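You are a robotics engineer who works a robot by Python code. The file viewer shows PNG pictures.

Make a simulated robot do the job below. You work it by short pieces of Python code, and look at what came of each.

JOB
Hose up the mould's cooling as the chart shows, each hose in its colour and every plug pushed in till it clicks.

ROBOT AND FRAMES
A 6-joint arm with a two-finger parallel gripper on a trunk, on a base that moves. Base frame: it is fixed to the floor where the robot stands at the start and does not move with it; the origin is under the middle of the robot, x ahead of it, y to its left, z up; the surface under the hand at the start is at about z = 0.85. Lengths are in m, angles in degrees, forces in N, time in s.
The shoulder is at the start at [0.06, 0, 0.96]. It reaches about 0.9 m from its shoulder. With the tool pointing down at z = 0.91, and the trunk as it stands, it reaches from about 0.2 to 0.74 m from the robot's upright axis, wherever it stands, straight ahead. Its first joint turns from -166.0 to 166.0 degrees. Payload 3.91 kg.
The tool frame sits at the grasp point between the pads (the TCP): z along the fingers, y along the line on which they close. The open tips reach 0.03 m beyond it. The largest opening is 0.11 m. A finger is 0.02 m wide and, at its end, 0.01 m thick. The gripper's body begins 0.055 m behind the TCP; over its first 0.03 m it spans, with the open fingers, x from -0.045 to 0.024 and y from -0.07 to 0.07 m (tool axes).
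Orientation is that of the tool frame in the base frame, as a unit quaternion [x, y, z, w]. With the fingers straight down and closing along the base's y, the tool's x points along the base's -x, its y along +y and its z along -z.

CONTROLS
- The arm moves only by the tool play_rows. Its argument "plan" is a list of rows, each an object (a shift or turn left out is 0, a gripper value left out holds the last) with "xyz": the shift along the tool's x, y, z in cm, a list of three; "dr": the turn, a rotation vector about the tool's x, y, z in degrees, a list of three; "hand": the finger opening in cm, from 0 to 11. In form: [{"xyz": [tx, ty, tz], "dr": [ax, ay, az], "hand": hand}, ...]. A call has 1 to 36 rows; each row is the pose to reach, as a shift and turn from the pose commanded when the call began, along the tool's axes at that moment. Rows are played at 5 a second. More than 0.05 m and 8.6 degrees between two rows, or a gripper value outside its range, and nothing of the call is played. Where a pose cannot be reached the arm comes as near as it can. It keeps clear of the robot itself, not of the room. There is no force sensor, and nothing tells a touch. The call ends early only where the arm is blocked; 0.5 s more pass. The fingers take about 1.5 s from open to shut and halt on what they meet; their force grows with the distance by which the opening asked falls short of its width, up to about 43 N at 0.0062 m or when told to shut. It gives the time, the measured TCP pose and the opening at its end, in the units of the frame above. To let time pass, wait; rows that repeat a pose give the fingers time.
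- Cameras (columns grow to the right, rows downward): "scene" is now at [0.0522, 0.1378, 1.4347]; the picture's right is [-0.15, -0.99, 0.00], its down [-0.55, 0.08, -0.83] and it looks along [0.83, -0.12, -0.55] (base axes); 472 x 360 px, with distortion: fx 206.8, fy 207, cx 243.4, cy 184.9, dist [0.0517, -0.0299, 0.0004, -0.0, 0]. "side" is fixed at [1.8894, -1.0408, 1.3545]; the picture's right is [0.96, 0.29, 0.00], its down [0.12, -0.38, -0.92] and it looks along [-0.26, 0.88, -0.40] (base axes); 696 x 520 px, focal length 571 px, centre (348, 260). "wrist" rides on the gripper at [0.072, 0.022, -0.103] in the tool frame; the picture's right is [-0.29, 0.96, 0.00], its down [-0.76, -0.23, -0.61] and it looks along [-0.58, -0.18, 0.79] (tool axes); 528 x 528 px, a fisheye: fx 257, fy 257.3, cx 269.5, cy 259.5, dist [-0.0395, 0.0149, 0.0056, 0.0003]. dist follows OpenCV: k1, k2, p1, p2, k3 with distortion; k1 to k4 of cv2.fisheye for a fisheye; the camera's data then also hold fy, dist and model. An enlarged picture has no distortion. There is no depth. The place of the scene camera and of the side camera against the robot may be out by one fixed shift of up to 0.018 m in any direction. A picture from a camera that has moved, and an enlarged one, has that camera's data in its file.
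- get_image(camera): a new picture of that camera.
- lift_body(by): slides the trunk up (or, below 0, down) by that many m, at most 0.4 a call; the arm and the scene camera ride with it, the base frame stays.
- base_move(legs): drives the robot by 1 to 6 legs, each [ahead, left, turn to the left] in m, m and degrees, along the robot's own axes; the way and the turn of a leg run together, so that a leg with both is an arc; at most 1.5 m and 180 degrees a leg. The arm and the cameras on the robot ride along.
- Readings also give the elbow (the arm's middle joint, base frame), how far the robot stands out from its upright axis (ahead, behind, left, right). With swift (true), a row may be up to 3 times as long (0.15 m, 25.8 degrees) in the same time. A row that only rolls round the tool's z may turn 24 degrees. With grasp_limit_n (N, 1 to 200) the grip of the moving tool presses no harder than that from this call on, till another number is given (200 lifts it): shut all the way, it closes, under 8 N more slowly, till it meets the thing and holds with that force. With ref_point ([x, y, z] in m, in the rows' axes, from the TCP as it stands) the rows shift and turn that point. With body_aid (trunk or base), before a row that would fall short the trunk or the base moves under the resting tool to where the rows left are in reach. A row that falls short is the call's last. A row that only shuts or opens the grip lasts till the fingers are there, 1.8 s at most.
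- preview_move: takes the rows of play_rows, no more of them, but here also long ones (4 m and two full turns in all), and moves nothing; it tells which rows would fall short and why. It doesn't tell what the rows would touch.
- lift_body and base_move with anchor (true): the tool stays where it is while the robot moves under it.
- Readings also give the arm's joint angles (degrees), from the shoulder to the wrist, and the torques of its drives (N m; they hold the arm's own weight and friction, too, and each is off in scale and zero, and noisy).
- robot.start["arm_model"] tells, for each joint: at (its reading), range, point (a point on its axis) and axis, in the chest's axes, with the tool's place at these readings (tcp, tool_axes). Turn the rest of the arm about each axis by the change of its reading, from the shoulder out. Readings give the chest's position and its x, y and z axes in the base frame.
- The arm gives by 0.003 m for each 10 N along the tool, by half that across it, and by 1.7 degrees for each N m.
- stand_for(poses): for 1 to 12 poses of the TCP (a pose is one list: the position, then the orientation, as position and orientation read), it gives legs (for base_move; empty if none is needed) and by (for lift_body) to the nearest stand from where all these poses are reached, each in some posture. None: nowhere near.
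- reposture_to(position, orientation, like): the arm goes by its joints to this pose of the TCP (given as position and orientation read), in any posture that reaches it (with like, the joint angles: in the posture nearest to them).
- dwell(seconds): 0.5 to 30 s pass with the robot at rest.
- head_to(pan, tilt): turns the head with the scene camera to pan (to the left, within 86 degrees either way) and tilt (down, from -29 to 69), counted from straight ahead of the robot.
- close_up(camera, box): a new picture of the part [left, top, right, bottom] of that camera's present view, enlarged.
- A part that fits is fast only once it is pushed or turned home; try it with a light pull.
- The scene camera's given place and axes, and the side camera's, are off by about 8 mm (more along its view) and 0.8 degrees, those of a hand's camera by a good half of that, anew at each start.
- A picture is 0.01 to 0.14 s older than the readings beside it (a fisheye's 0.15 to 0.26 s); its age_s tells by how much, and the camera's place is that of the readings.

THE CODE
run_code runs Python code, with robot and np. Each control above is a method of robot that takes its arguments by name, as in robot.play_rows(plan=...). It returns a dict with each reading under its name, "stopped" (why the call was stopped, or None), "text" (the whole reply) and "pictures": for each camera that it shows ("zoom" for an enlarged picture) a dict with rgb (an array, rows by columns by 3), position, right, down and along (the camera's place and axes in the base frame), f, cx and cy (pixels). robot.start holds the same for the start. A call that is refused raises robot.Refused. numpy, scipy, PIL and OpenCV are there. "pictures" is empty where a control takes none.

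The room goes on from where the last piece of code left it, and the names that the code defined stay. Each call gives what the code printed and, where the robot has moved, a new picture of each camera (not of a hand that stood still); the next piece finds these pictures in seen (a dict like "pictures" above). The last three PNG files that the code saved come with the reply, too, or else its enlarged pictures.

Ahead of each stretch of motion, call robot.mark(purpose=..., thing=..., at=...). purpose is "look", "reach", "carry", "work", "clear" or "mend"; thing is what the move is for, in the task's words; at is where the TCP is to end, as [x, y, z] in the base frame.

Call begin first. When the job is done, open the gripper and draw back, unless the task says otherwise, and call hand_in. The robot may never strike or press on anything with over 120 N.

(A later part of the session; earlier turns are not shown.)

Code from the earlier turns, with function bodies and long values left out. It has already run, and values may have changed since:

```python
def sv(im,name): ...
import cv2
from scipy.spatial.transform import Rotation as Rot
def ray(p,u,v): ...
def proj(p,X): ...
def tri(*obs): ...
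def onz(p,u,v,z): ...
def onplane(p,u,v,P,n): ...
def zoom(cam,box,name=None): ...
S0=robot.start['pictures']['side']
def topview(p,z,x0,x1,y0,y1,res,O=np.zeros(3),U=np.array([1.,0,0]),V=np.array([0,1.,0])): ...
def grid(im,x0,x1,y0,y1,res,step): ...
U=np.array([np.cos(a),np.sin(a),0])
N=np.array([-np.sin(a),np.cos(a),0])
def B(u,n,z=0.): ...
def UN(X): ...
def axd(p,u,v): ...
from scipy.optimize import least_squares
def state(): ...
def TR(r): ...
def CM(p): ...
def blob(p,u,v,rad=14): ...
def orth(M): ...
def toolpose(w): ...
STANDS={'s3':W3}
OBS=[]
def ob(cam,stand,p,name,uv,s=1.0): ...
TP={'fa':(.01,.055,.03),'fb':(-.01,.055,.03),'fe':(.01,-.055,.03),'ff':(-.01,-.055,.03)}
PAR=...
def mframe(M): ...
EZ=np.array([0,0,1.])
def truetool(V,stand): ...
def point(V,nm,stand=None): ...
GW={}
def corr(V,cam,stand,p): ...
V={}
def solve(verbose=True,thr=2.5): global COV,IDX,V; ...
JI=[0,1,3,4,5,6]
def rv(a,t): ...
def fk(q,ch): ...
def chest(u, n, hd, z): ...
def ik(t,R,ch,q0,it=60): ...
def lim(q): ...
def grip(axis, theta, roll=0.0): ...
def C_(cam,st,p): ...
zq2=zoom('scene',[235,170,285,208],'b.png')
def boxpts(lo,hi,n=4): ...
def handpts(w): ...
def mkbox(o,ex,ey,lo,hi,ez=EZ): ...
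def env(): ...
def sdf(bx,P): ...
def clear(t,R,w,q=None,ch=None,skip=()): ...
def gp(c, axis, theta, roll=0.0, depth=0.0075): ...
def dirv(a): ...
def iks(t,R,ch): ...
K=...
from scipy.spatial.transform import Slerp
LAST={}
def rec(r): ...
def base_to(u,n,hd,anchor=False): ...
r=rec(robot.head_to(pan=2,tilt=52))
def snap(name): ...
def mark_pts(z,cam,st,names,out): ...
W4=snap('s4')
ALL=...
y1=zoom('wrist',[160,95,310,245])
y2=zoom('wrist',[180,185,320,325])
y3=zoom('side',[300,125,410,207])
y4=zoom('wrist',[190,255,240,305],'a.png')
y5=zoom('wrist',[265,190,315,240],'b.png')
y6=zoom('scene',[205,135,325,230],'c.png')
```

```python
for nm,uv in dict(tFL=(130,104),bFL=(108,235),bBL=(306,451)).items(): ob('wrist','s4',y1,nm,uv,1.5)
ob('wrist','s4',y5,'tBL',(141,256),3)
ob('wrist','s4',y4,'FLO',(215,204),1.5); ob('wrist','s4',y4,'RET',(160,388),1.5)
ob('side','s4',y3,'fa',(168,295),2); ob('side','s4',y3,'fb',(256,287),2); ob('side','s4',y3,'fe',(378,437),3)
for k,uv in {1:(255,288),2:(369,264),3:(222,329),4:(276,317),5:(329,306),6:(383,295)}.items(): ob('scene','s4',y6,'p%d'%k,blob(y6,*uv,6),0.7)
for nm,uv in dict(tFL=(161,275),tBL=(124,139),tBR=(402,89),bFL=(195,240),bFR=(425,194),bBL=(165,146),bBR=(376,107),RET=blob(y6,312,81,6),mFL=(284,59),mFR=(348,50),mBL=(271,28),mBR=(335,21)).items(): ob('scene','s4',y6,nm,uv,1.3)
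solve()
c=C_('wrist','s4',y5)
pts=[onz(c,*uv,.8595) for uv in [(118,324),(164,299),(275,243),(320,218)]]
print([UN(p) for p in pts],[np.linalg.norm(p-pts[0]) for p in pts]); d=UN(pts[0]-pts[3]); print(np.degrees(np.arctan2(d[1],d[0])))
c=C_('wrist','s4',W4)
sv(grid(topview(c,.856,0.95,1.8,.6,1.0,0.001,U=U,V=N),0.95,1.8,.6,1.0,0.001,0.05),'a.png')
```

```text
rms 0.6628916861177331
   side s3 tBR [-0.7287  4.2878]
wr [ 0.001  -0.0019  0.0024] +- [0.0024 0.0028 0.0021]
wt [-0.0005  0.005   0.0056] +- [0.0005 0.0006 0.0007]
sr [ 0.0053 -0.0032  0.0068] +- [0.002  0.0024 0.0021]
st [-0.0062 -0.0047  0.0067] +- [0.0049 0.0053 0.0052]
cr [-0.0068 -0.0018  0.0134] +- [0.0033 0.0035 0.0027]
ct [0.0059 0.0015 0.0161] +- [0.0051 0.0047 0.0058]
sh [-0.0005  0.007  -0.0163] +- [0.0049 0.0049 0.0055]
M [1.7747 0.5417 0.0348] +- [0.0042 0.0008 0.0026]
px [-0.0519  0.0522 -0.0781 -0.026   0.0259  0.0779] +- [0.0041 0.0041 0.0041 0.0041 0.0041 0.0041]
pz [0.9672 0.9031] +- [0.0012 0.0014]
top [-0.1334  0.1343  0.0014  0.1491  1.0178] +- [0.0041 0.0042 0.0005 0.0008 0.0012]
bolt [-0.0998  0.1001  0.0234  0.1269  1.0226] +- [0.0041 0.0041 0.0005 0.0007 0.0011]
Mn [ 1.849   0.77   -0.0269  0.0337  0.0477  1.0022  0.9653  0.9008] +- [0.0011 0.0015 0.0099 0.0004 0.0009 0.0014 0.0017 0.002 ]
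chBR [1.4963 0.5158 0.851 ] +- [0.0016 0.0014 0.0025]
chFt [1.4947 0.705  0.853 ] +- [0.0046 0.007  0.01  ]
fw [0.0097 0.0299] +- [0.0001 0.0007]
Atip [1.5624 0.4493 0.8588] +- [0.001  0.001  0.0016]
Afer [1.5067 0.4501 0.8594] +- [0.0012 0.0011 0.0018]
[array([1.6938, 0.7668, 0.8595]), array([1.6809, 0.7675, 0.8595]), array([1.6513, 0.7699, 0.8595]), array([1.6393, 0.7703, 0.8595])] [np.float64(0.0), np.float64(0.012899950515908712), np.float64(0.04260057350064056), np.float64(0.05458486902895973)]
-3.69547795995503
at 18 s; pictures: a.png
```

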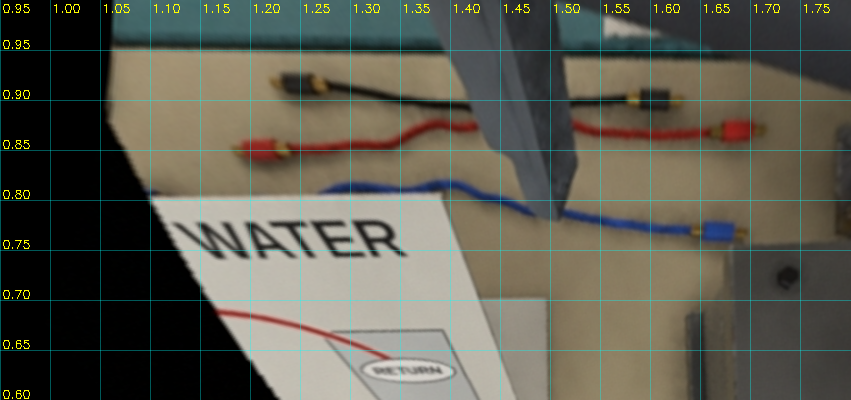

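```python
def now():
    w=robot.get_image(camera='wrist')['pictures']['wrist']; return toolpose(w)
def chnow(): return (np.array(LAST['chest position'],float),orth(np.array(LAST['chest axes'],float).T))
def qnow(): return np.array(LAST['joint angles'],float)[JI]
def path(start,wps,v=0.036,w=6.5,blend=0.35,ease=2.5):
    P=[start]+list(wps)
    L=[max(np.linalg.norm(b[0]-a[0])/v,np.degrees(Rot.from_matrix(b[1]@a[1].T).magnitude())/w,1e-3) for a,b in zip(P[:-1],P[1:])]
    S=np.r_[0,np.cumsum(L)]; sl=Slerp(S,Rot.from_matrix([p[1] for p in P])); T=np.array([p[0] for p in P])
    def raw(s): return np.array([np.interp(s,S,T[:,i]) for i in range(3)]),sl(np.clip(s,0,S[-1]))
    def at(s):
        for i in range(1,len(P)-1):
            b=blend*min(L[i-1],L[i])
            if abs(s-S[i])<b:
                x=(s-S[i]+b)/(2*b); (a,Ra),(m,Rm),(c,Rc)=raw(S[i]-b),raw(S[i]),raw(S[i]+b)
                f=lambda A,B_:Rot.from_rotvec((B_*A.inv()).as_rotvec()*x)*A
                return (1-x)**2*a+2*x*(1-x)*m+x*x*c, f(f(Ra,Rm),f(Rm,Rc)).as_matrix()
        a,Ra=raw(s); return a,Ra.as_matrix()
    e=min(ease,S[-1]); n=max(int(np.ceil(S[-1]+e)),1); tt=np.linspace(0,n,400); vel=np.minimum(1,np.minimum(tt,n-tt)/max(min(e,n/2),1e-3)); cs=np.r_[0,np.cumsum((vel[1:]+vel[:-1])/2)]; cs*=S[-1]/cs[-1]
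    return [at(s) for s in np.interp(np.arange(1,n+1),tt,cs)]
def torows(start,poses,hand=None,hand_at=0):
    rows=[]
    for i,(t,R) in enumerate(poses):
        row={'xyz':[float(x) for x in start[1].T@(t-start[0])*100],'dr':[float(x) for x in np.degrees(Rot.from_matrix(start[1].T@R).as_rotvec())]}
        if hand is not None and i>=hand_at: row['hand']=float(hand*100)
        rows.append(row)
    return rows
def sim(poses,w,q=None,ch=None,skip=(),every=3):
    q=qnow() if q is None else q; ch=chnow() if ch is None else ch; worst=[]; mx=0; ml=999
    for i,(t,R) in enumerate(poses):
        q2,e=ik(t,R,ch,q); mx=max(mx,np.abs(q2-q).max()); q=q2; ml=min(ml,lim(q)); c=clear(t,R,w,q,ch,skip); worst.append((c[0],i))
        if every and(i%every==0 or i==len(poses)-1): print(i,UN(t),np.round(q).astype(int),'ERR' if e>1e-3 else '',c[:2])
    print('rows',len(poses),'max joint step',round(mx,1),'limit margin',round(ml,1),'worst',min(worst)); return q
def play(start,poses,hand=None,hand_at=0,**kw):
    assert len(poses)<=36
    r=rec(robot.play_rows(plan=torows(start,poses,hand,hand_at),**kw))
    t,R=now(); print('t',LAST['time_s'],'at',UN(t),'err mm',UN(t-poses[-1][0])*1000,'deg',np.round(UN(np.degrees(Rot.from_matrix(R@poses[-1][1].T).as_rotvec())),2),'grip',LAST['grip_width'],'q',qnow()); return r
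def mk(purpose,thing,t): robot.mark(purpose=purpose,thing=thing,at=[float(x) for x in t])
ax=dirv(-3.7); cB=B(1.6809,0.7675,.8595)-ax*0.0165
G=gp(cB,ax,88,-4)
st=now(); pre=(G[0]-G[1][:,2]*0.055,G[1])
ps=path(st,[(B(1.66,0.79,1.10),G[1]),pre])
sim(ps,0.04)
print(robot.preview_move(plan=torows(st,ps,0.036))['text'])
```

```text
0 [1.6036 0.6327 1.1779] [-30  25  77   0  78  36]  [(0.0793, 'chart', 'hand'), (0.1218, 'ring', 'hand')]
3 [1.6159 0.667  1.1609] [-27  31  71  -1  79  50]  [(0.0866, 'chart', 'hand'), (0.1035, 'ring', 'hand')]
6 [1.6304 0.7074 1.1409] [-25  38  64  -1  80  67]  [(0.0845, 'ring', 'hand'), (0.0927, 'mtop', 'hand')]
9 [1.6449 0.7477 1.1209] [-23  46  55  -1  83  84]  [(0.0776, 'ring', 'hand'), (0.0788, 'mtop', 'hand')]
12 [1.6579 0.7824 1.0913] [-21  53  46  -1  85  99]  [(0.0774, 'mtop', 'hand'), (0.0846, 'ring', 'hand')]
15 [1.6613 0.7802 0.999 ] [-20  59  52  -1  73 102]  [(0.0498, 'mtop', 'hand'), (0.0529, 'ring', 'hand')]
18 [1.6621 0.7742 0.9371] [-20  63  55  -1  66 102]  [(0.0234, 'mould', 'hand'), (0.0234, 'mtop', 'hand')]
rows 19 max joint step 5.7 limit margin 29.8 worst ((0.0234, 'mould', 'hand'), 18)
every row is in reach
at 18 s; pictures: scene, wrist, side
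```

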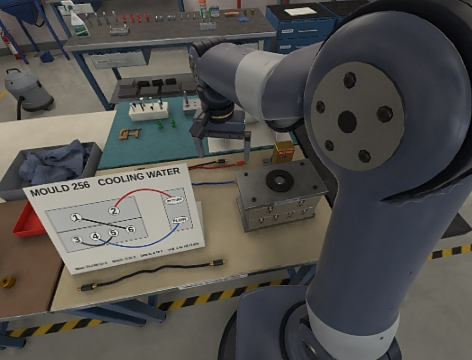

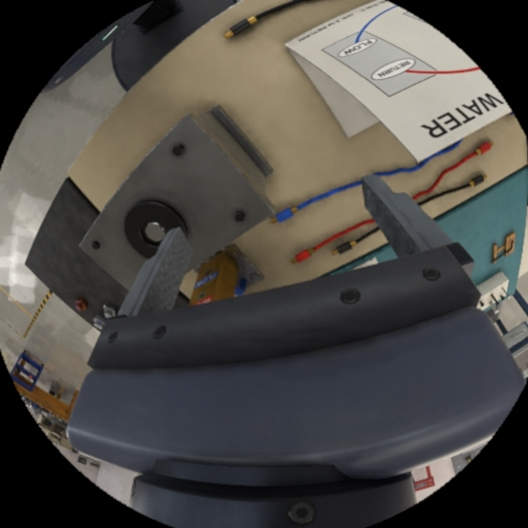

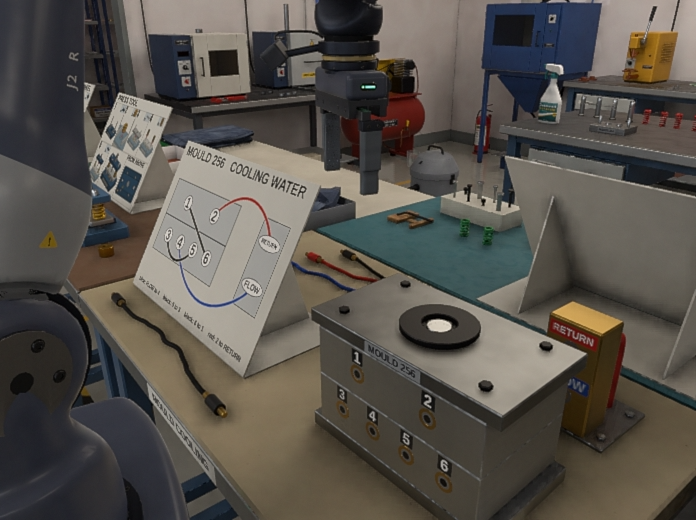

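```python
mk('reach','blue hose plug',G[0])
pre=(G[0]-G[1][:,2]*0.10,G[1])
ps=path(st,[(B(1.655,0.785,1.10),G[1]),pre],w=7.5)
r=play(st,ps,0.034)
def newstand(n):
    w=snap(n); PAR['w_'+n]=(np.zeros(6),np.r_[[.0005]*3,[np.radians(.06)]*3]); V['w_'+n]=np.zeros(6); return w
def zat(cam,X,half,st=None,name=None):
    p=robot.get_image(camera=cam)['pictures'][cam]; u,v=proj(corr(V,cam,st,p),X); H,Wd=p['rgb'].shape[:2]; hv=half*H/Wd
    u=np.clip(u,half,Wd-half); v=np.clip(v,hv,H-hv)
    return zoom(cam,[u-half,v-hv,u+half,v+hv],name)
W5=newstand('s5')
y1=zat('wrist',cB,50,'s5'); mark_pts(y1,'wrist','s5',ALL+[cB,cB+ax*0.0295,cB-ax*0.025],'a.png')
y2=zat('side',pre[0]+EZ*.06,100,'s5','b.png')
```

```text
t 22.5 at [1.6603 0.7756 0.982 ] err mm [-0.3616 -1.7683  0.0341] deg [-0.    0.19  0.17] grip 0.0336 q [-20.3  59.1  54.8  -1.1  70.2 101.6]
s5 tool from cam [ 1.8112 -0.2791  0.982 ] reading [1.8124, -0.2779, 0.9823] dR [-0.128   0.0654 -0.128 ]
fa 364.1 408.9
fe 106.4 483.3
at 23 s; pictures: scene, wrist, side, a.png, b.png
```

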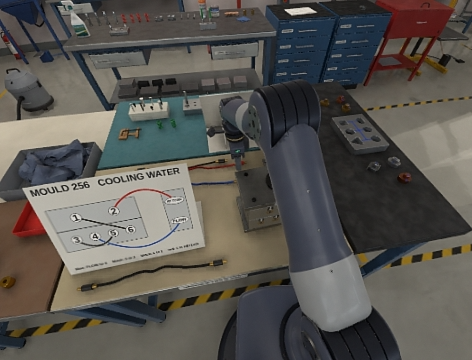

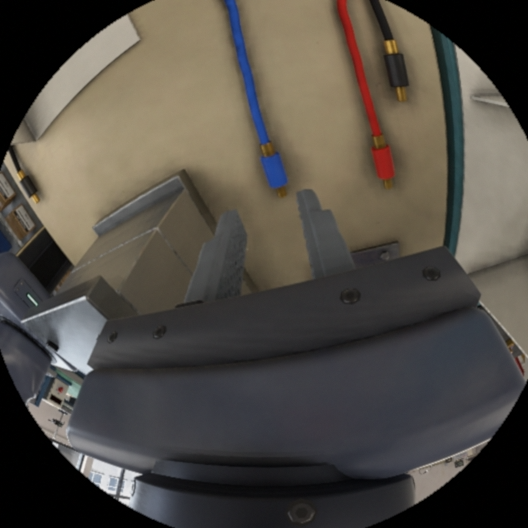

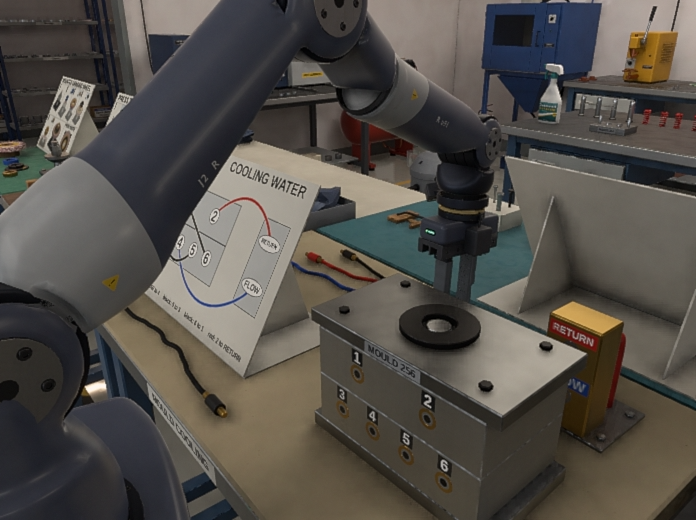

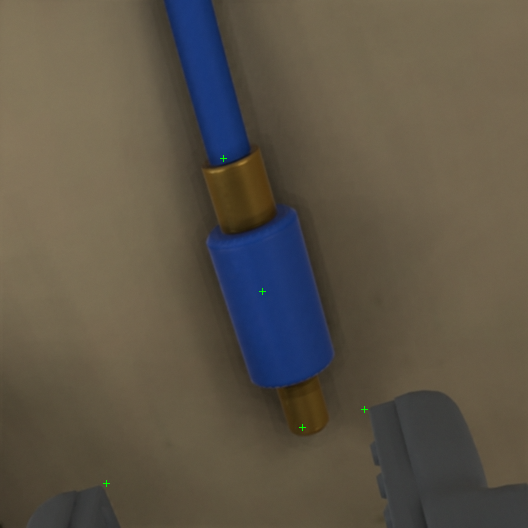

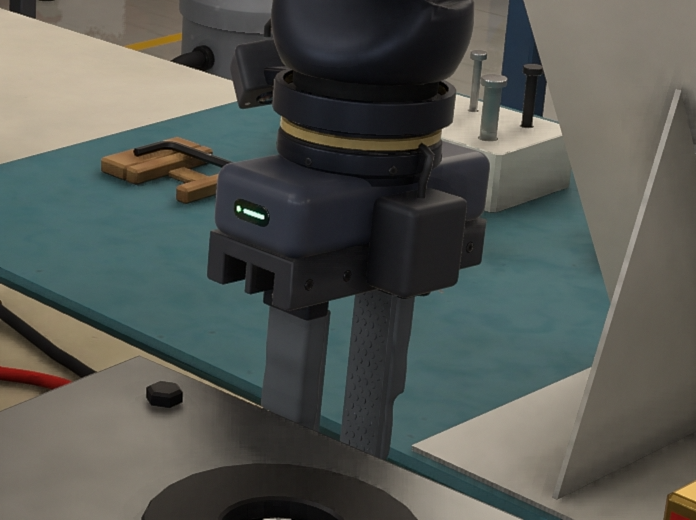

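```python
PAR['pad']=(np.array([.0007]),.0005)
_point=point
def point(V,nm,stand=None):
    if nm in TP:
        t,R=truetool(V,stand); q=np.array(TP[nm]); q[0]=np.sign(q[0])*V['fw'][0]; q[2]=V['fw'][1]
        q[1]=np.sign(q[1])*(GW.get(stand,0.1102)/2+V['pad'][0]); return t+R@q
    return _point(V,nm,stand)
ob('wrist','s5',y1,'fa',(372,406),2); ob('wrist','s5',y1,'fe',(102,487),2)
PAR['Bfer']=(np.array([1.639,.77,.8595]),1); ob('wrist','s5',y1,'Bfer',(231.5,159),2); ob('wrist','s4',y5,'Bfer',(320,218),2); ob('scene','s3',zq2,'Bfer',(232,227),1.5)
solve(False); print(V['Bfer'],V['pad'],V['wt'],V['wr'],V['Atip'])
c=C_('wrist','s5',y1); zc_=V['Bfer'][2]
a=onz(c,231.5,159,zc_); b=onz(c,293,365,zc_); d=UN(b-a); print(UN(a),UN(b),np.degrees(np.arctan2(d[1],d[0])))
def circ(c,ax,r,n=40):
    e1=np.cross(ax,[0.01,0.02,1]); e1/=np.linalg.norm(e1); e2=np.cross(ax,e1); t=np.linspace(0,2*np.pi,n)
    return c+r*(np.outer(np.cos(t),e1)+np.outer(np.sin(t),e2))
def poly(im,c,P,col):
    q=np.array([proj(c,p) for p in P]); cv2.polylines(im,[np.round(q*16).astype(np.int32)],False,col,1,cv2.LINE_AA,4)
def drawplug(im,c,f,ax,col=(0,255,0)):
    for s,r in[(.013,.0045),(0,.009),(-.030,.009),(-.042,.0056)]: poly(im,c,circ(f+ax*s,ax,r),col)
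ax=(b-a)/np.linalg.norm(b-a); fB=a+ax*.042
im=y1['rgb'].copy(); drawplug(im,c,fB,ax); sv(im,'a.png')
```

```text
rms 0.627176701628894
   wrist s3 p2 [-0.6174 -2.6779]
   side s3 tBR [-0.392   4.2861]
[1.6395 0.7716 0.8594] [0.0011] [-0.0004  0.0051  0.0032] [-0.0014 -0.0032  0.0036] [1.5621 0.4489 0.8573]
[1.6395 0.7716 0.8594] [1.6803 0.7693 0.8594] -3.2241307034831204
at 23 s; pictures: a.png
```

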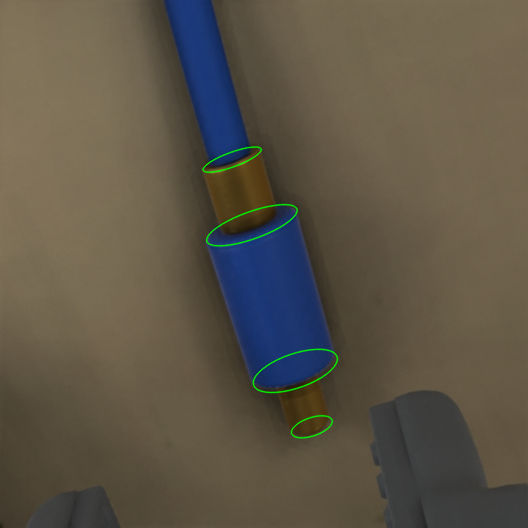

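```python
cB=fB-ax*0.0165; cB[2]=0.859
G=gp(cB,ax,88,-4,depth=0.0065)
st=truetool(V,'s5')
ps=path(st,[G],v=0.025,ease=3)
sim(ps,0.034)
rows=torows(st,ps); rows.append(dict(rows[-1])); rows.append(dict(rows[-1],hand=0.0))
r=rec(robot.play_rows(plan=rows,grasp_limit_n=200)); print(r['text'])
W6=newstand('s6'); t,R=toolpose(W6); print(UN(t-G[0])*1000)
y1=zat('wrist',cB,50,'s6'); im=y1['rgb'].copy(); drawplug(im,C_('wrist','s6',y1),fB,ax); sv(im,'a.png')
```

```text
0 [1.6604 0.7755 0.9779] [-20  59  55  -1  70 102]  [(0.0313, 'mtop', 'hand'), (0.0399, 'ring', 'hand')]
3 [1.6628 0.7733 0.92  ] [-20  65  56  -1  63 102]  [(0.0226, 'mould', 'hand'), (0.0238, 'mtop', 'hand')]
6 [1.6642 0.7719 0.8828] [-20  68  56  -1  60 102]  [(0.0006, 'table', 'hand'), (0.0212, 'mould', 'hand')]
rows 7 max joint step 2.6 limit margin 45.3 worst ((0.0006, 'table', 'hand'), 6)
time_s: 24.7
position: [1.8146, -0.2844, 0.8835]
orientation: [0.318, 0.947, -0.038, 0.005]
grip_width: 0.0163
joint angles: [-19.8, 68.1, 0.0, 55.9, -1.3, 60.2, 101.4]
joint torques: [0.67, -20.37, 0.17, -5.07, -0.01, 0.15, -0.03]
elbow: [1.6958, -0.5053, 1.3044]
joints allow a turn about the tool's z of: [70.0, -270.0]
trunk travel left (down, up): [-0.579, 0.011]
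robot x, y, heading: [1.5161, -0.844, 43.8]
stands out: [0.669, 0.296, 0.298, 0.296]
chest position: [1.5133, -0.8365, 1.1387]
chest axes: [[0.7233, 0.6906, -0.0012], [-0.6906, 0.7233, -0.001], [0.0002, 0.0015, 1.0]]
head pan, tilt: [2.0, 52.1]
s6 tool from cam [ 1.8139 -0.2847  0.8847] reading [1.8146, -0.2844, 0.8835] dR [-0.1153  0.1318 -0.1548]
[1.4156 0.596  1.8952]
at 25 s; pictures: scene, wrist, side, a.png
```

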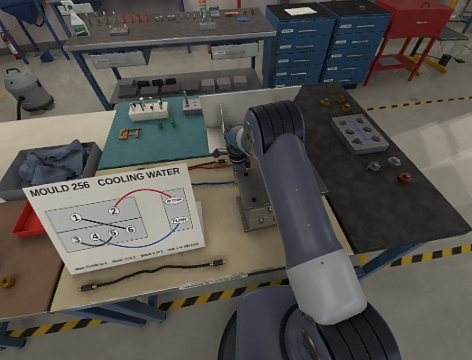

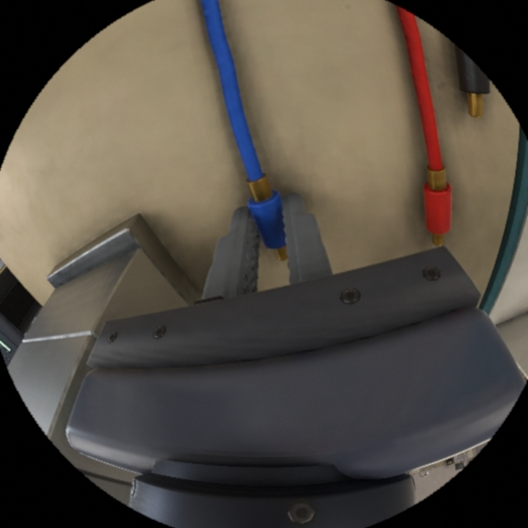

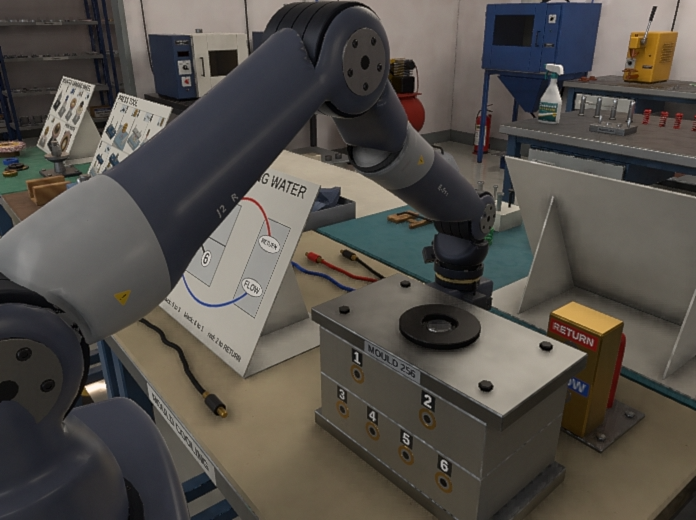

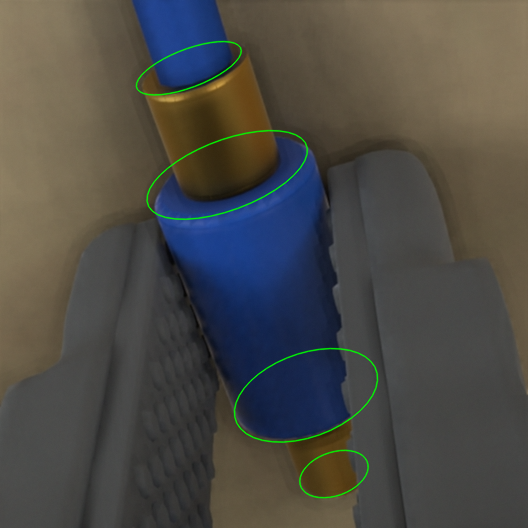

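```python
def hp(c,R,pin): return c-R@pin,R   # TCP pose that puts the held point pin (tool frame) at c
t6,R6=truetool(V,'s6')
pin=np.array([0,0,.025])
st=(t6,R6)
w1=(t6-R6[:,2]*0.17+N*0.0,R6)
w2=hp(B(1.915,0.765,1.19),grip(dirv(35),88,15),pin)
ps=path(st,[w1,w2],v=0.036)
sim(ps,0.018)
print(proj(corr(V,'side',None,S0),B(1.915,0.765,1.19)))
print(robot.preview_move(plan=torows(st,ps))['text'])
```

```text
0 [1.6655 0.773  0.8917] [-20  67  56  -1  61 102]  [(0.0101, 'table', 'hand'), (0.0223, 'mould', 'hand')]
3 [1.6629 0.7796 0.9809] [-20  60  54  -1  71 102]  [(0.0366, 'mtop', 'hand'), (0.0447, 'ring', 'hand')]
6 [1.6906 0.7818 1.0694] [-17  52  52  -1  78  94]  [(0.0767, 'mtop', 'hand'), (0.084, 'mould', 'hand')]
9 [1.7769 0.7734 1.1264] [-8 44 57  1 75 72]  [(0.0964, 'manif', 'hand'), (0.0995, 'mtop', 'hand')]
12 [1.866  0.7644 1.1818] [ 3 40 55  7 77 47]  [(0.138, 'ring', 'hand'), (0.1407, 'mtop', 'hand')]
15 [1.918  0.7592 1.2141] [10 40 49 12 81 32]  [(0.1682, 'ring', 'hand'), (0.169, 'mtop', 'hand')]
rows 16 max joint step 8.4 limit margin 33.9 worst ((0.0101, 'table', 'hand'), 0)
[662.1614 181.2957]
every row is in reach
at 25 s; pictures: scene, wrist, side
```

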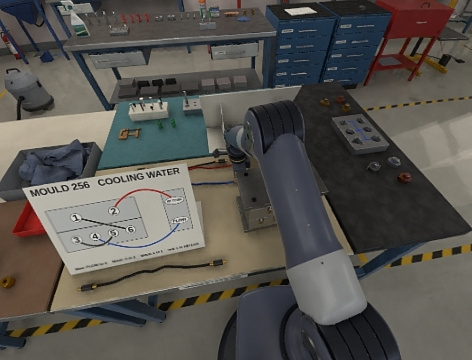

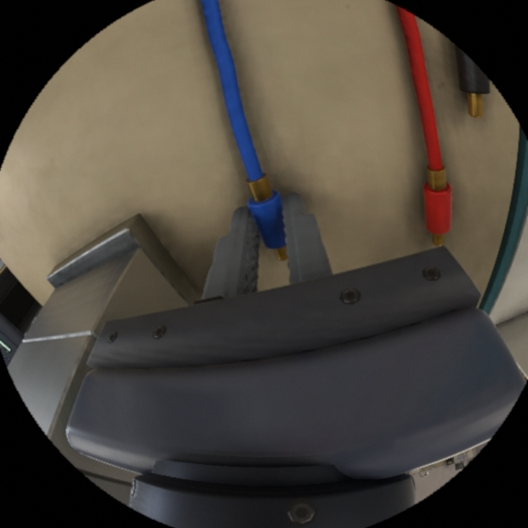

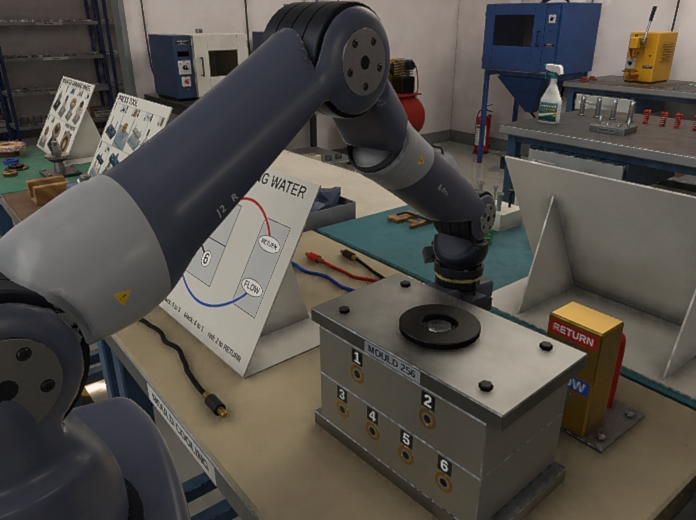

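```python
mk('carry','blue hose plug to FLOW',K['FLOW'][0])
ps=path(st,[w1,w2],v=0.03,w=6)
r=play(st,ps)
W7=newstand('s7'); t7,R7=truetool(V,'s7')
y1=zat('wrist',t7+R7@pin,50,'s7','a.png'); y2=zat('side',t7+R7@pin,45,'s7','b.png')
y3=zat('scene',B(1.65,.78,.9),75,'s7','c.png')
```

```text
t 29.5 at [1.9174 0.7607 1.212 ] err mm [-0.568   1.4949 -2.0956] deg [-0.   -0.41 -0.02] grip 0.0163 q [ 9.4 40.1 48.9 11.3 80.9 32.5]
s7 tool from cam [ 2.0165 -0.4345  1.212 ] reading [2.0167, -0.4337, 1.2143] dR [-0.0405  0.0169  0.0425]
at 30 s; pictures: scene, wrist, side, a.png, b.png, c.png
```

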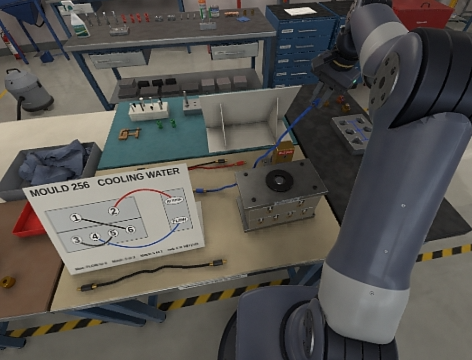

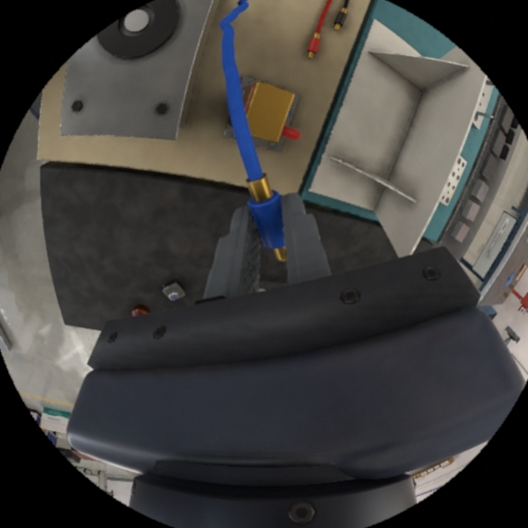

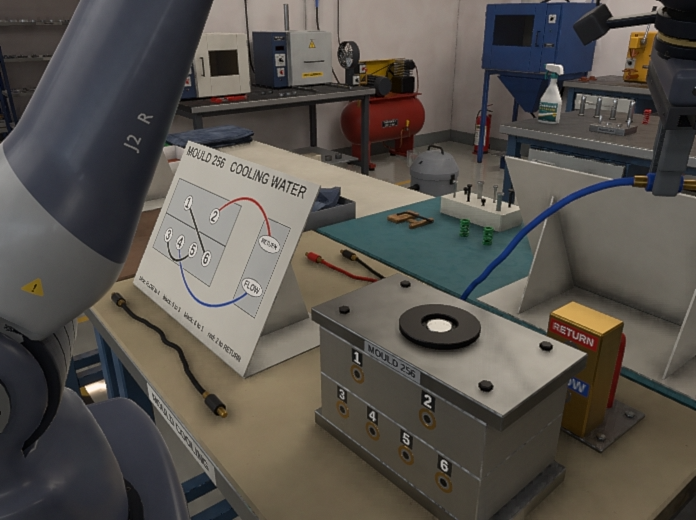

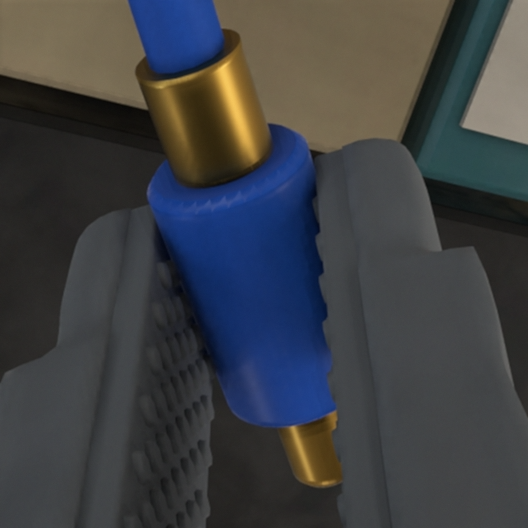

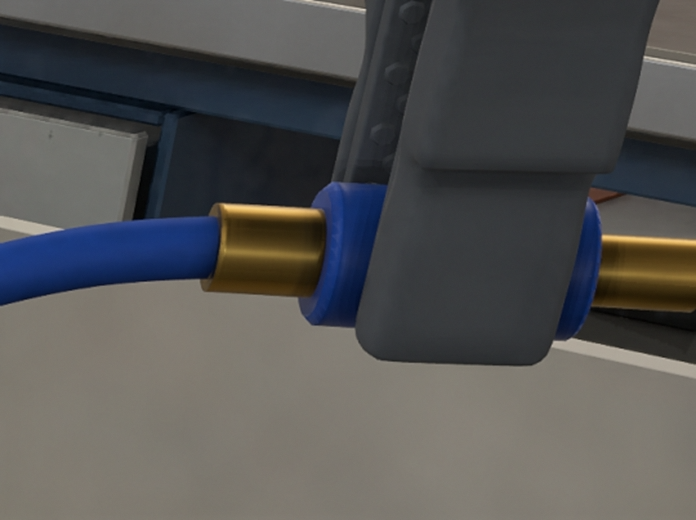

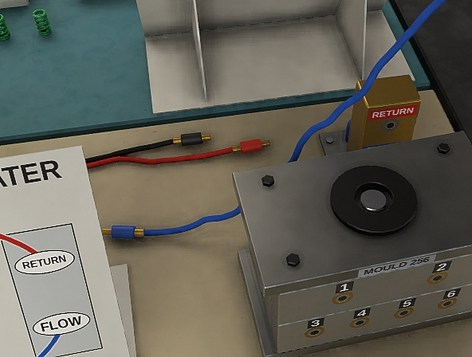

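```python
EXTRA=[]
PAR['rad']=(np.array([.0045,.009,.0056]),.0002); PAR['len']=(np.array([.013,-.030,-.042]),.0005)
def heldplug(W,key,st):
    t,R=truetool(W,st); a=W[key]; ax=np.array([-np.cos(a[3])*np.cos(a[4]),np.sin(a[4]),np.sin(a[3])*np.cos(a[4])])
    return t+R@a[:3],R@ax
def worldplug(W,key,st=None):
    a=W[key]; return B(*a[:3]),np.cos(a[3])*(np.cos(a[4])*U+np.sin(a[4])*N)+np.sin(a[3])*EZ
def plugpose(W,key,st): return heldplug(W,key,st) if key.startswith('H') else worldplug(W,key)
CIRC={'tip':(lambda W:W['len'][0],0),'nose0':(lambda W:0.,0),'front':(lambda W:0.,1),'rear':(lambda W:W['len'][1],1),'fer0':(lambda W:W['len'][1],2),'end':(lambda W:W['len'][2],2)}
def plugobs(key,cam,st,p,sil={},circs={},s=1.5):
    p={k:v for k,v in p.items() if k!='rgb'}
    def fn(W):
        c=corr(W,cam,st,p); f,ax=plugpose(W,key,st); o=c['position']; sc=c['f']/((f-o)@c['along']); out=[]
        for part,pts in sil.items():
            r=W['rad'][dict(nose=0,sleeve=1,fer=2)[part]]
            for uv in pts:
                d=ray(c,*uv)[1]; n=np.cross(d,ax); out.append((abs((f-o)@n)/np.linalg.norm(n)-r)*sc/s)
        for part,pts in circs.items():
            P=circ(f+ax*CIRC[part][0](W),ax,W['rad'][CIRC[part][1]],49)-o; z=P@c['along']; Q=np.c_[c['cx']+c['f']*(P@c['right'])/z,c['cy']+c['f']*(P@c['down'])/z]
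            A=Q[:-1];D=Q[1:]-A
            for uv in pts:
                tt=np.clip(((uv-A)*D).sum(1)/(D*D).sum(1),0,1); E=uv-A-tt[:,None]*D; i=np.argmin((E*E).sum(1))
                out.append(np.linalg.norm(E[i])*np.sign(D[i,0]*E[i,1]-D[i,1]*E[i,0])/(s*1.5))
        return np.array(out)
    EXTRA.append((key+' '+cam+' '+st,fn))
def lineobs(cam,st,p,a,b,pts,s=2.):
    p={k:v for k,v in p.items() if k!='rgb'}
    def fn(W):
        c=corr(W,cam,st,p); t,R=truetool(W,st); A=proj(c,t+R@np.array(a)); D=proj(c,t+R@np.array(b))-A; D/=np.linalg.norm(D)
        return np.array([(D[0]*(v-A[1])-D[1]*(u-A[0]))/s for u,v in pts])
    EXTRA.append(('line '+cam+' '+st,fn))
def solve(verbose=False,thr=2.8,only=None):
    global V,COV,IDX
    for s in STANDS: PAR.setdefault('w_'+s,(np.zeros(6),np.r_[[.0007]*3,[np.radians(.08)]*3]))
    for o in OBS:
        if o[0]=='scene': PAR.setdefault('c_'+o[1],(np.zeros(6),np.r_[[.0007]*3,[np.radians(.08)]*3]))
    for k in PAR: V.setdefault(k,np.array(PAR[k][0],float))
    keys=list(PAR) if only is None else list(only); IDX={}; i=0
    for k in keys: IDX[k]=slice(i,i+len(PAR[k][0])); i+=len(PAR[k][0])
    x0=np.concatenate([V[k] for k in keys]); mu=np.concatenate([PAR[k][0] for k in keys]); sg=np.concatenate([np.ones(len(PAR[k][0]))*PAR[k][1] for k in keys])
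    groups={}
    for o in OBS: groups.setdefault((o[0],o[1]),[]).append(o)
    def mkf(cam,st,os_):
        def fn(W):
            c=corr(W,cam,st,os_[0][2]); res=[]
            for _,_,p,uv,nm,s in os_:
                q=dict(p); q.update(position=c['position'],right=c['right'],down=c['down'],along=c['along']); res.append((proj(q,point(W,nm,st))-uv)/s)
            return np.concatenate(res)
        return fn
    blocks=[(k[0]+' '+k[1]+' '+','.join(o[4] for o in os_),mkf(k[0],k[1],os_)) for k,os_ in groups.items()]+EXTRA
    class Spy(dict):
        def __getitem__(s,k): s.used.add(k); return dict.__getitem__(s,k)
    use=[]
    for nm,fn in blocks:
        W=Spy(V); W.used=set(); fn(W); use.append([k for k in keys if k in W.used])
    blocks=[b for b,u in zip(blocks,use) if u]; use=[u for u in use if u]
    def Wof(x): W=dict(V); W.update({k:x[IDX[k]].copy() for k in keys}); return W
    def f(x): W=Wof(x); return np.concatenate([fn(W) for _,fn in blocks]+[(x-mu)/sg])
    def jac(x):
        W=Wof(x); Js=[]
        for (_,fn),u in zip(blocks,use):
            r0=fn(W); J=np.zeros((len(r0),len(x)))
            for k in u:
                for j in range(len(W[k])):
                    W[k][j]+=1e-6; J[:,IDX[k].start+j]=(fn(W)-r0)/1e-6; W[k][j]-=1e-6
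            Js.append(J)
        return np.concatenate(Js+[np.diag(1/sg)])
    r=least_squares(f,x0,jac=jac,x_scale=0.002,loss='soft_l1',f_scale=2.0,max_nfev=15,ftol=1e-5)
    V=Wof(r.x); COV=np.linalg.inv(r.jac.T@r.jac); print('rms',round(np.sqrt((r.fun**2).mean()),3))
    for nm,fn in blocks:
        e=fn(V)
        if np.abs(e).max()>thr: print('  ',nm[:90],np.round(e,1))
    if verbose: show(*[k for k in keys if k[:2] not in('w_','c_')])
def show(*ks):
    for k in ks: print(k,V[k],'+-',np.sqrt(np.diag(COV))[IDX[k]] if k in IDX else '')
def drawplug(im,c,f,ax,col=(0,255,0)):
    for s,r in[(V['len'][0],V['rad'][0]),(0,V['rad'][1]),(V['len'][1],V['rad'][1]),(V['len'][2],V['rad'][2])]: poly(im,c,circ(f+ax*s,ax,r),col)
def drawfing(im,c,st,w=None):
    t,R=truetool(V,st); w=GW[st] if w is None else w
    for s in(1,-1):
        for y in(w/2+.001,w/2+.0105): poly(im,c,[t+R@np.array([x,s*y,z]) for x,z in[(.0098,.0),(.0098,.03),(-.0098,.03),(-.0098,.0)]],(255,255,0))
def newheld(key,pin,theta):
    th=np.radians(90-theta); a=np.array([-np.cos(th),0,np.sin(th)]); f=pin+a*0.0165
    PAR[key]=(np.r_[f,th,0.],np.array([.004,.0004,.004,.1,.012])); V[key]=PAR[key][0].copy()
newheld('H1',pin,88)
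plugobs('H1','side','s7',y2,sil=dict(fer=[(230,203),(315,209),(215,291),(295,296)],nose=[(610,235),(690,238),(600,307),(690,311)],sleeve=[(345,182),(380,183),(325,326),(350,327),(560,340)]),circs=dict(end=[(221,245)],front=[(602,255)],fer0=[(326,250)]))
plugobs('H1','wrist','s7',y1,sil=dict(fer=[(139,80),(171,168),(243,45),(269,135)],nose=[(281,434),(294,470)],sleeve=[(151,200),(228,402)]),circs=dict(end=[(196,73)],fer0=[(226,179)],front=[(285,426)],tip=[(322,487)]))
solve(only=['H1']); show('H1')
def ov(z,cam,st,key,out,extra=(),fing=True):
    im=z['rgb'].copy(); c=C_(cam,st,z)
    if key: drawplug(im,c,*plugpose(V,key,st))
    if fing: drawfing(im,c,st)
    for nm in extra:
        ex=mframe(V['M'] if nm[0]=='p' else V['Mn'])[2]; poly(im,c,circ(point(V,nm),ex,.0046),(255,0,255)); poly(im,c,circ(point(V,nm),ex,.0125),(255,0,255))
    sv(im,out)
ov(y1,'wrist','s7','H1','a.png'); ov(y2,'side','s7','H1','b.png')
y4=zoom('wrist',[40,60,330,200],'c.png')
```

```text
rms 1.357
   H1 side s7 [ 0.2 -0.6 -0.6 -0.5 -0.8  0.2  0.3 -0.6  0.2  0.8  0.1 -0.3 -0.3 -2.5 -3.3 -2.8]
   H1 wrist s7 [-0.8 -0.1 -0.2 -1.6 -0.1  0.2 -1.2  0.6  1.9  3.9  2.9  0.4]
H1 [-0.0157  0.0001  0.0257  0.0385 -0.001 ] +- [0.0002 0.0001 0.0001 0.0033 0.0029]
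at 30 s; pictures: a.png, b.png, c.png
```

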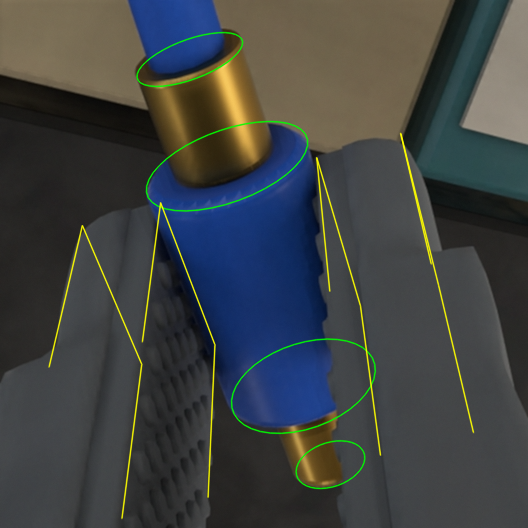

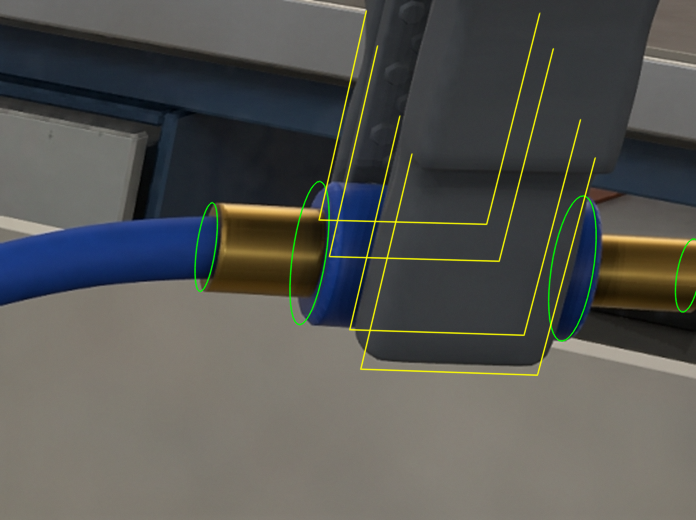

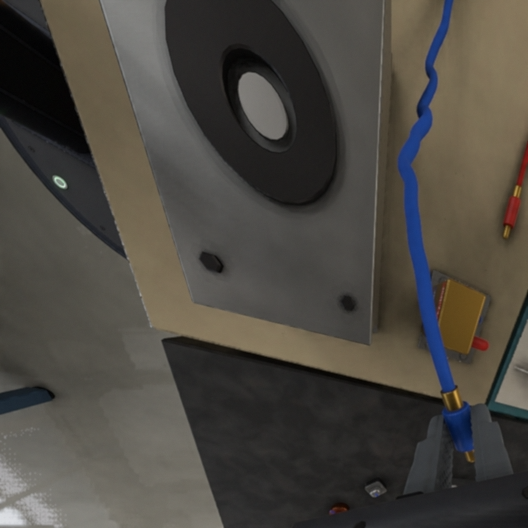

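```python
w=GW['s7']
lineobs('side','s7',y2,(.0098,-w/2-.001,0),(.0098,-w/2-.001,.03),[(357,325),(372,250)],3)
lineobs('side','s7',y2,(-.0102,-w/2-.0095,0),(-.0102,-w/2-.0095,.03),[(556,330),(573,255)],3)
lineobs('side','s7',y2,(.01,-w/2-.0083,.03),(-.01,-w/2-.0083,.03),[(400,361),(520,365)],3)
for nm,uv in dict(tFR=(193,302),tBR=(370,344),bFR=(210,263),bBR=(347,304),mBL=(487,295),mBR=(471,354),mFL=(448,281)).items(): ob('wrist','s7',y4,nm,uv,1.3)
solve(True)
ov(y1,'wrist','s7','H1','a.png'); ov(y2,'side','s7','H1','b.png')
c=C_('scene','s7',y3); print([UN(onz(c,*uv,.859)) for uv in [(104,232),(113,232),(135,233),(144,233),(200,222),(238,211)]])
```

```text
rms 0.574
wr [-0.0002 -0.0041  0.0028] +- [0.0019 0.002  0.0017]
wt [-0.0003  0.0058  0.0027] +- [0.0004 0.0004 0.0006]
sr [ 0.0069 -0.0042  0.0064] +- [0.0019 0.002  0.0016]
st [-0.0055 -0.0037  0.0043] +- [0.0048 0.0051 0.0047]
cr [-0.0057 -0.001   0.013 ] +- [0.0031 0.003  0.0023]
ct [0.0041 0.0021 0.0132] +- [0.0048 0.0047 0.0054]
sh [-0.0001  0.0062 -0.0156] +- [0.0047 0.0047 0.0052]
M [1.7755 0.5417 0.0347] +- [0.0041 0.0007 0.002 ]
px [-0.0522  0.0524 -0.0785 -0.0261  0.0261  0.0783] +- [0.0041 0.0041 0.0041 0.0041 0.0041 0.0041]
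pz [0.9671 0.9028] +- [0.0007 0.0008]
top [-0.1344  0.1349  0.0012  0.15    1.0181] +- [0.0041 0.0041 0.0004 0.0006 0.0007]
bolt [-0.1006  0.1007  0.0234  0.1276  1.0229] +- [0.0041 0.0041 0.0004 0.0005 0.0007]
Mn [ 1.8502  0.7708 -0.0181  0.0337  0.0486  1.0026  0.9663  0.9016] +- [0.0006 0.0008 0.0094 0.0003 0.0008 0.0008 0.001  0.0012]
chBR [1.4959 0.5154 0.8507] +- [0.0014 0.0013 0.0022]
chFt [1.4947 0.7052 0.853 ] +- [0.0045 0.0069 0.01  ]
fw [0.0098 0.0292] +- [0.0001 0.0005]
Atip [1.5621 0.4488 0.8582] +- [0.0009 0.0009 0.0011]
Afer [1.5061 0.4495 0.859 ] +- [0.001  0.001  0.0013]
pad [0.0011] +- [0.0002]
Bfer [1.6394 0.7715 0.8596] +- [0.0006 0.0006 0.0015]
rad [0.0045 0.009  0.0055] +- [0.0001 0.0001 0.0001]
len [ 0.0134 -0.0301 -0.042 ] +- [0.0004 0.0003 0.0002]
H1 [-0.0157 -0.0001  0.0257  0.038  -0.003 ] +- [0.0002 0.0002 0.0003 0.0039 0.0036]
[array([1.4682, 0.7577, 0.859 ]), array([1.4799, 0.7554, 0.859 ]), array([1.5083, 0.7479, 0.859 ]), array([1.52  , 0.7456, 0.859 ]), array([1.595 , 0.7488, 0.859 ]), array([1.648, 0.757, 0.859])]
at 30 s; pictures: a.png, b.png
```

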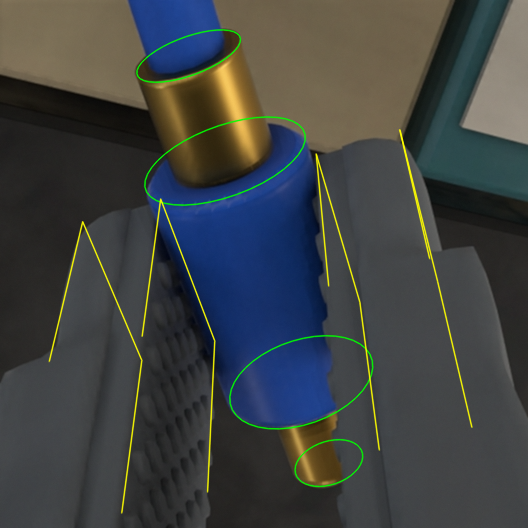

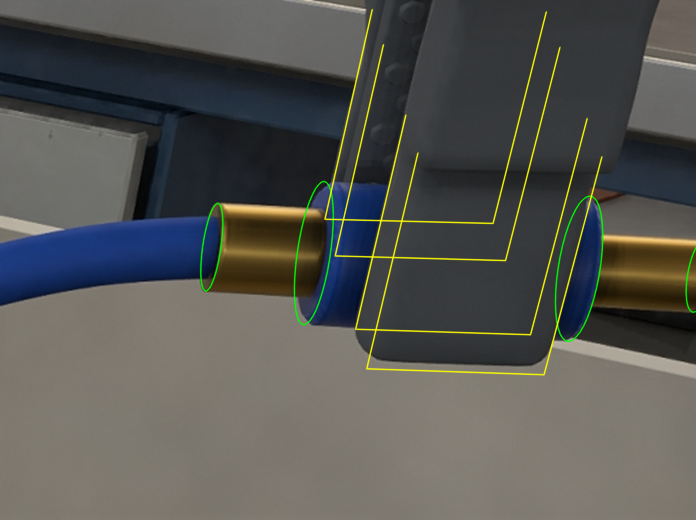

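```python
def heldtool(key,tip,axis,roll,spin=0.):
    # TCP pose that puts the held plug's nose tip at 'tip', pointing along 'axis'; then spun about the tool's z through the tip
    a=V[key]; axt=np.array([-np.cos(a[3])*np.cos(a[4]),np.sin(a[4]),np.sin(a[3])*np.cos(a[4])]); R=grip(axis,90-np.degrees(a[3]),roll)
    a0=np.array([-np.cos(a[3]),0,np.sin(a[3])]); R=R@rv(np.cross(axt,a0)/max(np.linalg.norm(np.cross(axt,a0)),1e-9),np.arcsin(np.linalg.norm(np.cross(axt,a0))))
    R=R@rv(EZ,np.radians(spin)); return tip-R@(a[:3]+axt*V['len'][0]),R
def plugat(key,P):
    a=V[key]; axt=np.array([-np.cos(a[3])*np.cos(a[4]),np.sin(a[4]),np.sin(a[3])*np.cos(a[4])])
    return UN(P[0]+P[1]@(a[:3]+axt*V['len'][0])),UN(P[0]+P[1]@(a[:3]+axt*V['len'][2])),UN(P[1]@axt)
o2,ex2,ey2=mframe(V['Mn']); FLO=point(V,'FLO')
for sp in(50,-50): print(sp,plugat('H1',heldtool('H1',FLO,ey2,69,sp)))
st=truetool(V,'s7')
s1=heldtool('H1',FLO+ex2*.05-ey2*.012+EZ*.135,ey2,62,50)
s2=heldtool('H1',FLO+ex2*.03-ey2*.012+EZ*.02,ey2,69,50)
s3=heldtool('H1',FLO+ex2*.008-ey2*.007+EZ*.004,ey2,69,20)
s4=heldtool('H1',FLO-ey2*.003,ey2,69,0)
for s in(s1,s2,s3,s4): print(plugat('H1',s))
ps=path(st,[s1],v=0.03,w=6.5); q=sim(ps,0.018)
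q=sim(path(s1,[s2,s3,s4],v=0.02,w=5),0.018,q,every=2)
```

```text
50 (array([1.8502, 0.7708, 0.9016]), array([1.8351, 0.7355, 0.9414]), array([ 0.2732,  0.6385, -0.7195]))
-50 (array([1.8502, 0.7708, 0.9016]), array([1.8655, 0.735 , 0.8623]), array([-0.2752,  0.6484,  0.7098]))
(array([1.9   , 0.7579, 1.0366]), array([1.8802, 0.7227, 1.0743]), array([ 0.3589,  0.6369, -0.6823]))
(array([1.88  , 0.7583, 0.9216]), array([1.8649, 0.723 , 0.9614]), array([ 0.2732,  0.6385, -0.7195]))
(array([1.8581, 0.7637, 0.9056]), array([1.8505, 0.7118, 0.9233]), array([ 0.1373,  0.9375, -0.3199]))
(array([1.8502, 0.7678, 0.9016]), array([1.8492, 0.7125, 0.9016]), array([0.0181, 0.9998, 0.    ]))
0 [1.9174 0.7601 1.2093] [10 41 49 12 81 32]  [(0.1641, 'ring', 'hand'), (0.1647, 'mtop', 'hand')]
3 [1.9159 0.7541 1.1706] [14 46 49 25 86 26]  [(0.1267, 'ring', 'hand'), (0.1271, 'mtop', 'hand')]
6 [1.914  0.7469 1.1251] [18 54 47 38 94 20]  [(0.0845, 'mtop', 'hand'), (0.0861, 'ring', 'hand')]
9 [1.9122 0.74   1.0804] [ 21  65  43  49 103  17]  [(0.0475, 'mtop', 'hand'), (0.0515, 'ring', 'hand')]
11 [1.9117 0.7381 1.0682] [ 22  68  42  52 106  16]  [(0.0387, 'mtop', 'hand'), (0.0439, 'ring', 'hand')]
rows 12 max joint step 4.9 limit margin 9.3 worst ((0.0387, 'mtop', 'hand'), 11)
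0 [1.9112 0.7381 1.0644] [ 22  68  42  52 106  16]  [(0.0362, 'mtop', 'hand'), (0.0422, 'ring', 'hand')]
2 [1.9071 0.7381 1.0348] [ 22  71  42  53 104  14]  [(0.019, 'mtop', 'hand'), (0.0243, 'manif', 'hand')]
4 [1.9017 0.7382 0.9967] [ 21  76  41  54 103  11]  [(0.0096, 'manif', 'hand'), (0.0177, 'mtop', 'hand')]
6 [1.8964 0.7381 0.9639] [ 21  80  40  55 103   7]  [(0.0099, 'manif', 'hand'), (0.0184, 'mould', 'hand')]
8 [1.8907 0.7375 0.9447] [ 21  82  40  56 102   0]  [(0.0082, 'manif', 'hand'), (0.0173, 'mould', 'hand')]
10 [1.885  0.7364 0.9354] [ 20  82  41  56 101 -11]  [(0.0103, 'manif', 'hand'), (0.0182, 'mould', 'hand')]
12 [1.8795 0.7355 0.9267] [ 20  83  41  56 100 -21]  [(0.0141, 'manif', 'hand'), (0.0201, 'mould', 'hand')]
14 [1.876  0.7358 0.9194] [ 20  83  41  56 100 -31]  [(0.0172, 'manif', 'hand'), (0.0239, 'mould', 'hand')]
16 [1.8739 0.7369 0.9131] [ 20  84  41  56  99 -41]  [(0.0192, 'mtop', 'hand'), (0.0199, 'manif', 'hand')]
18 [1.873  0.7374 0.9106] [ 20  85  41  56  99 -44]  [(0.0154, 'mtop', 'hand'), (0.0183, 'mould', 'hand')]
rows 19 max joint step 5.3 limit margin 9.5 worst ((0.0082, 'manif', 'hand'), 8)
at 30 s; pictures: none, as the robot has not moved
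```

```python
print(robot.preview_move(plan=torows(st,ps))['text'])
r=play(st,ps)
W8=newstand('s8'); t8,R8=truetool(V,'s8')
y1=zat('wrist',t8+R8@pin,50,'s8'); ov(y1,'wrist','s8','H1','a.png',extra=['FLO','RET'])
y2=zat('side',t8+R8@pin,80,'s8'); ov(y2,'side','s8','H1','b.png',extra=['FLO','RET'])
y3=zat('scene',B(1.68,.76,.95),75,'s8','c.png')
```

```text
every row is in reach
t 32.7 at [1.911 0.736 1.07 ] err mm [-0.6822 -2.0998  1.7379] deg [ 0.28 -0.12 -0.01] grip 0.0163 q [ 21.7  67.2  42.3  52.1 105.5  15.7]
s8 tool from cam [ 1.9974 -0.4515  1.07  ] reading [1.9984, -0.4514, 1.0707] dR [-0.0149 -0.0444  0.0391]
at 33 s; pictures: scene, wrist, side, a.png, b.png, c.png
```

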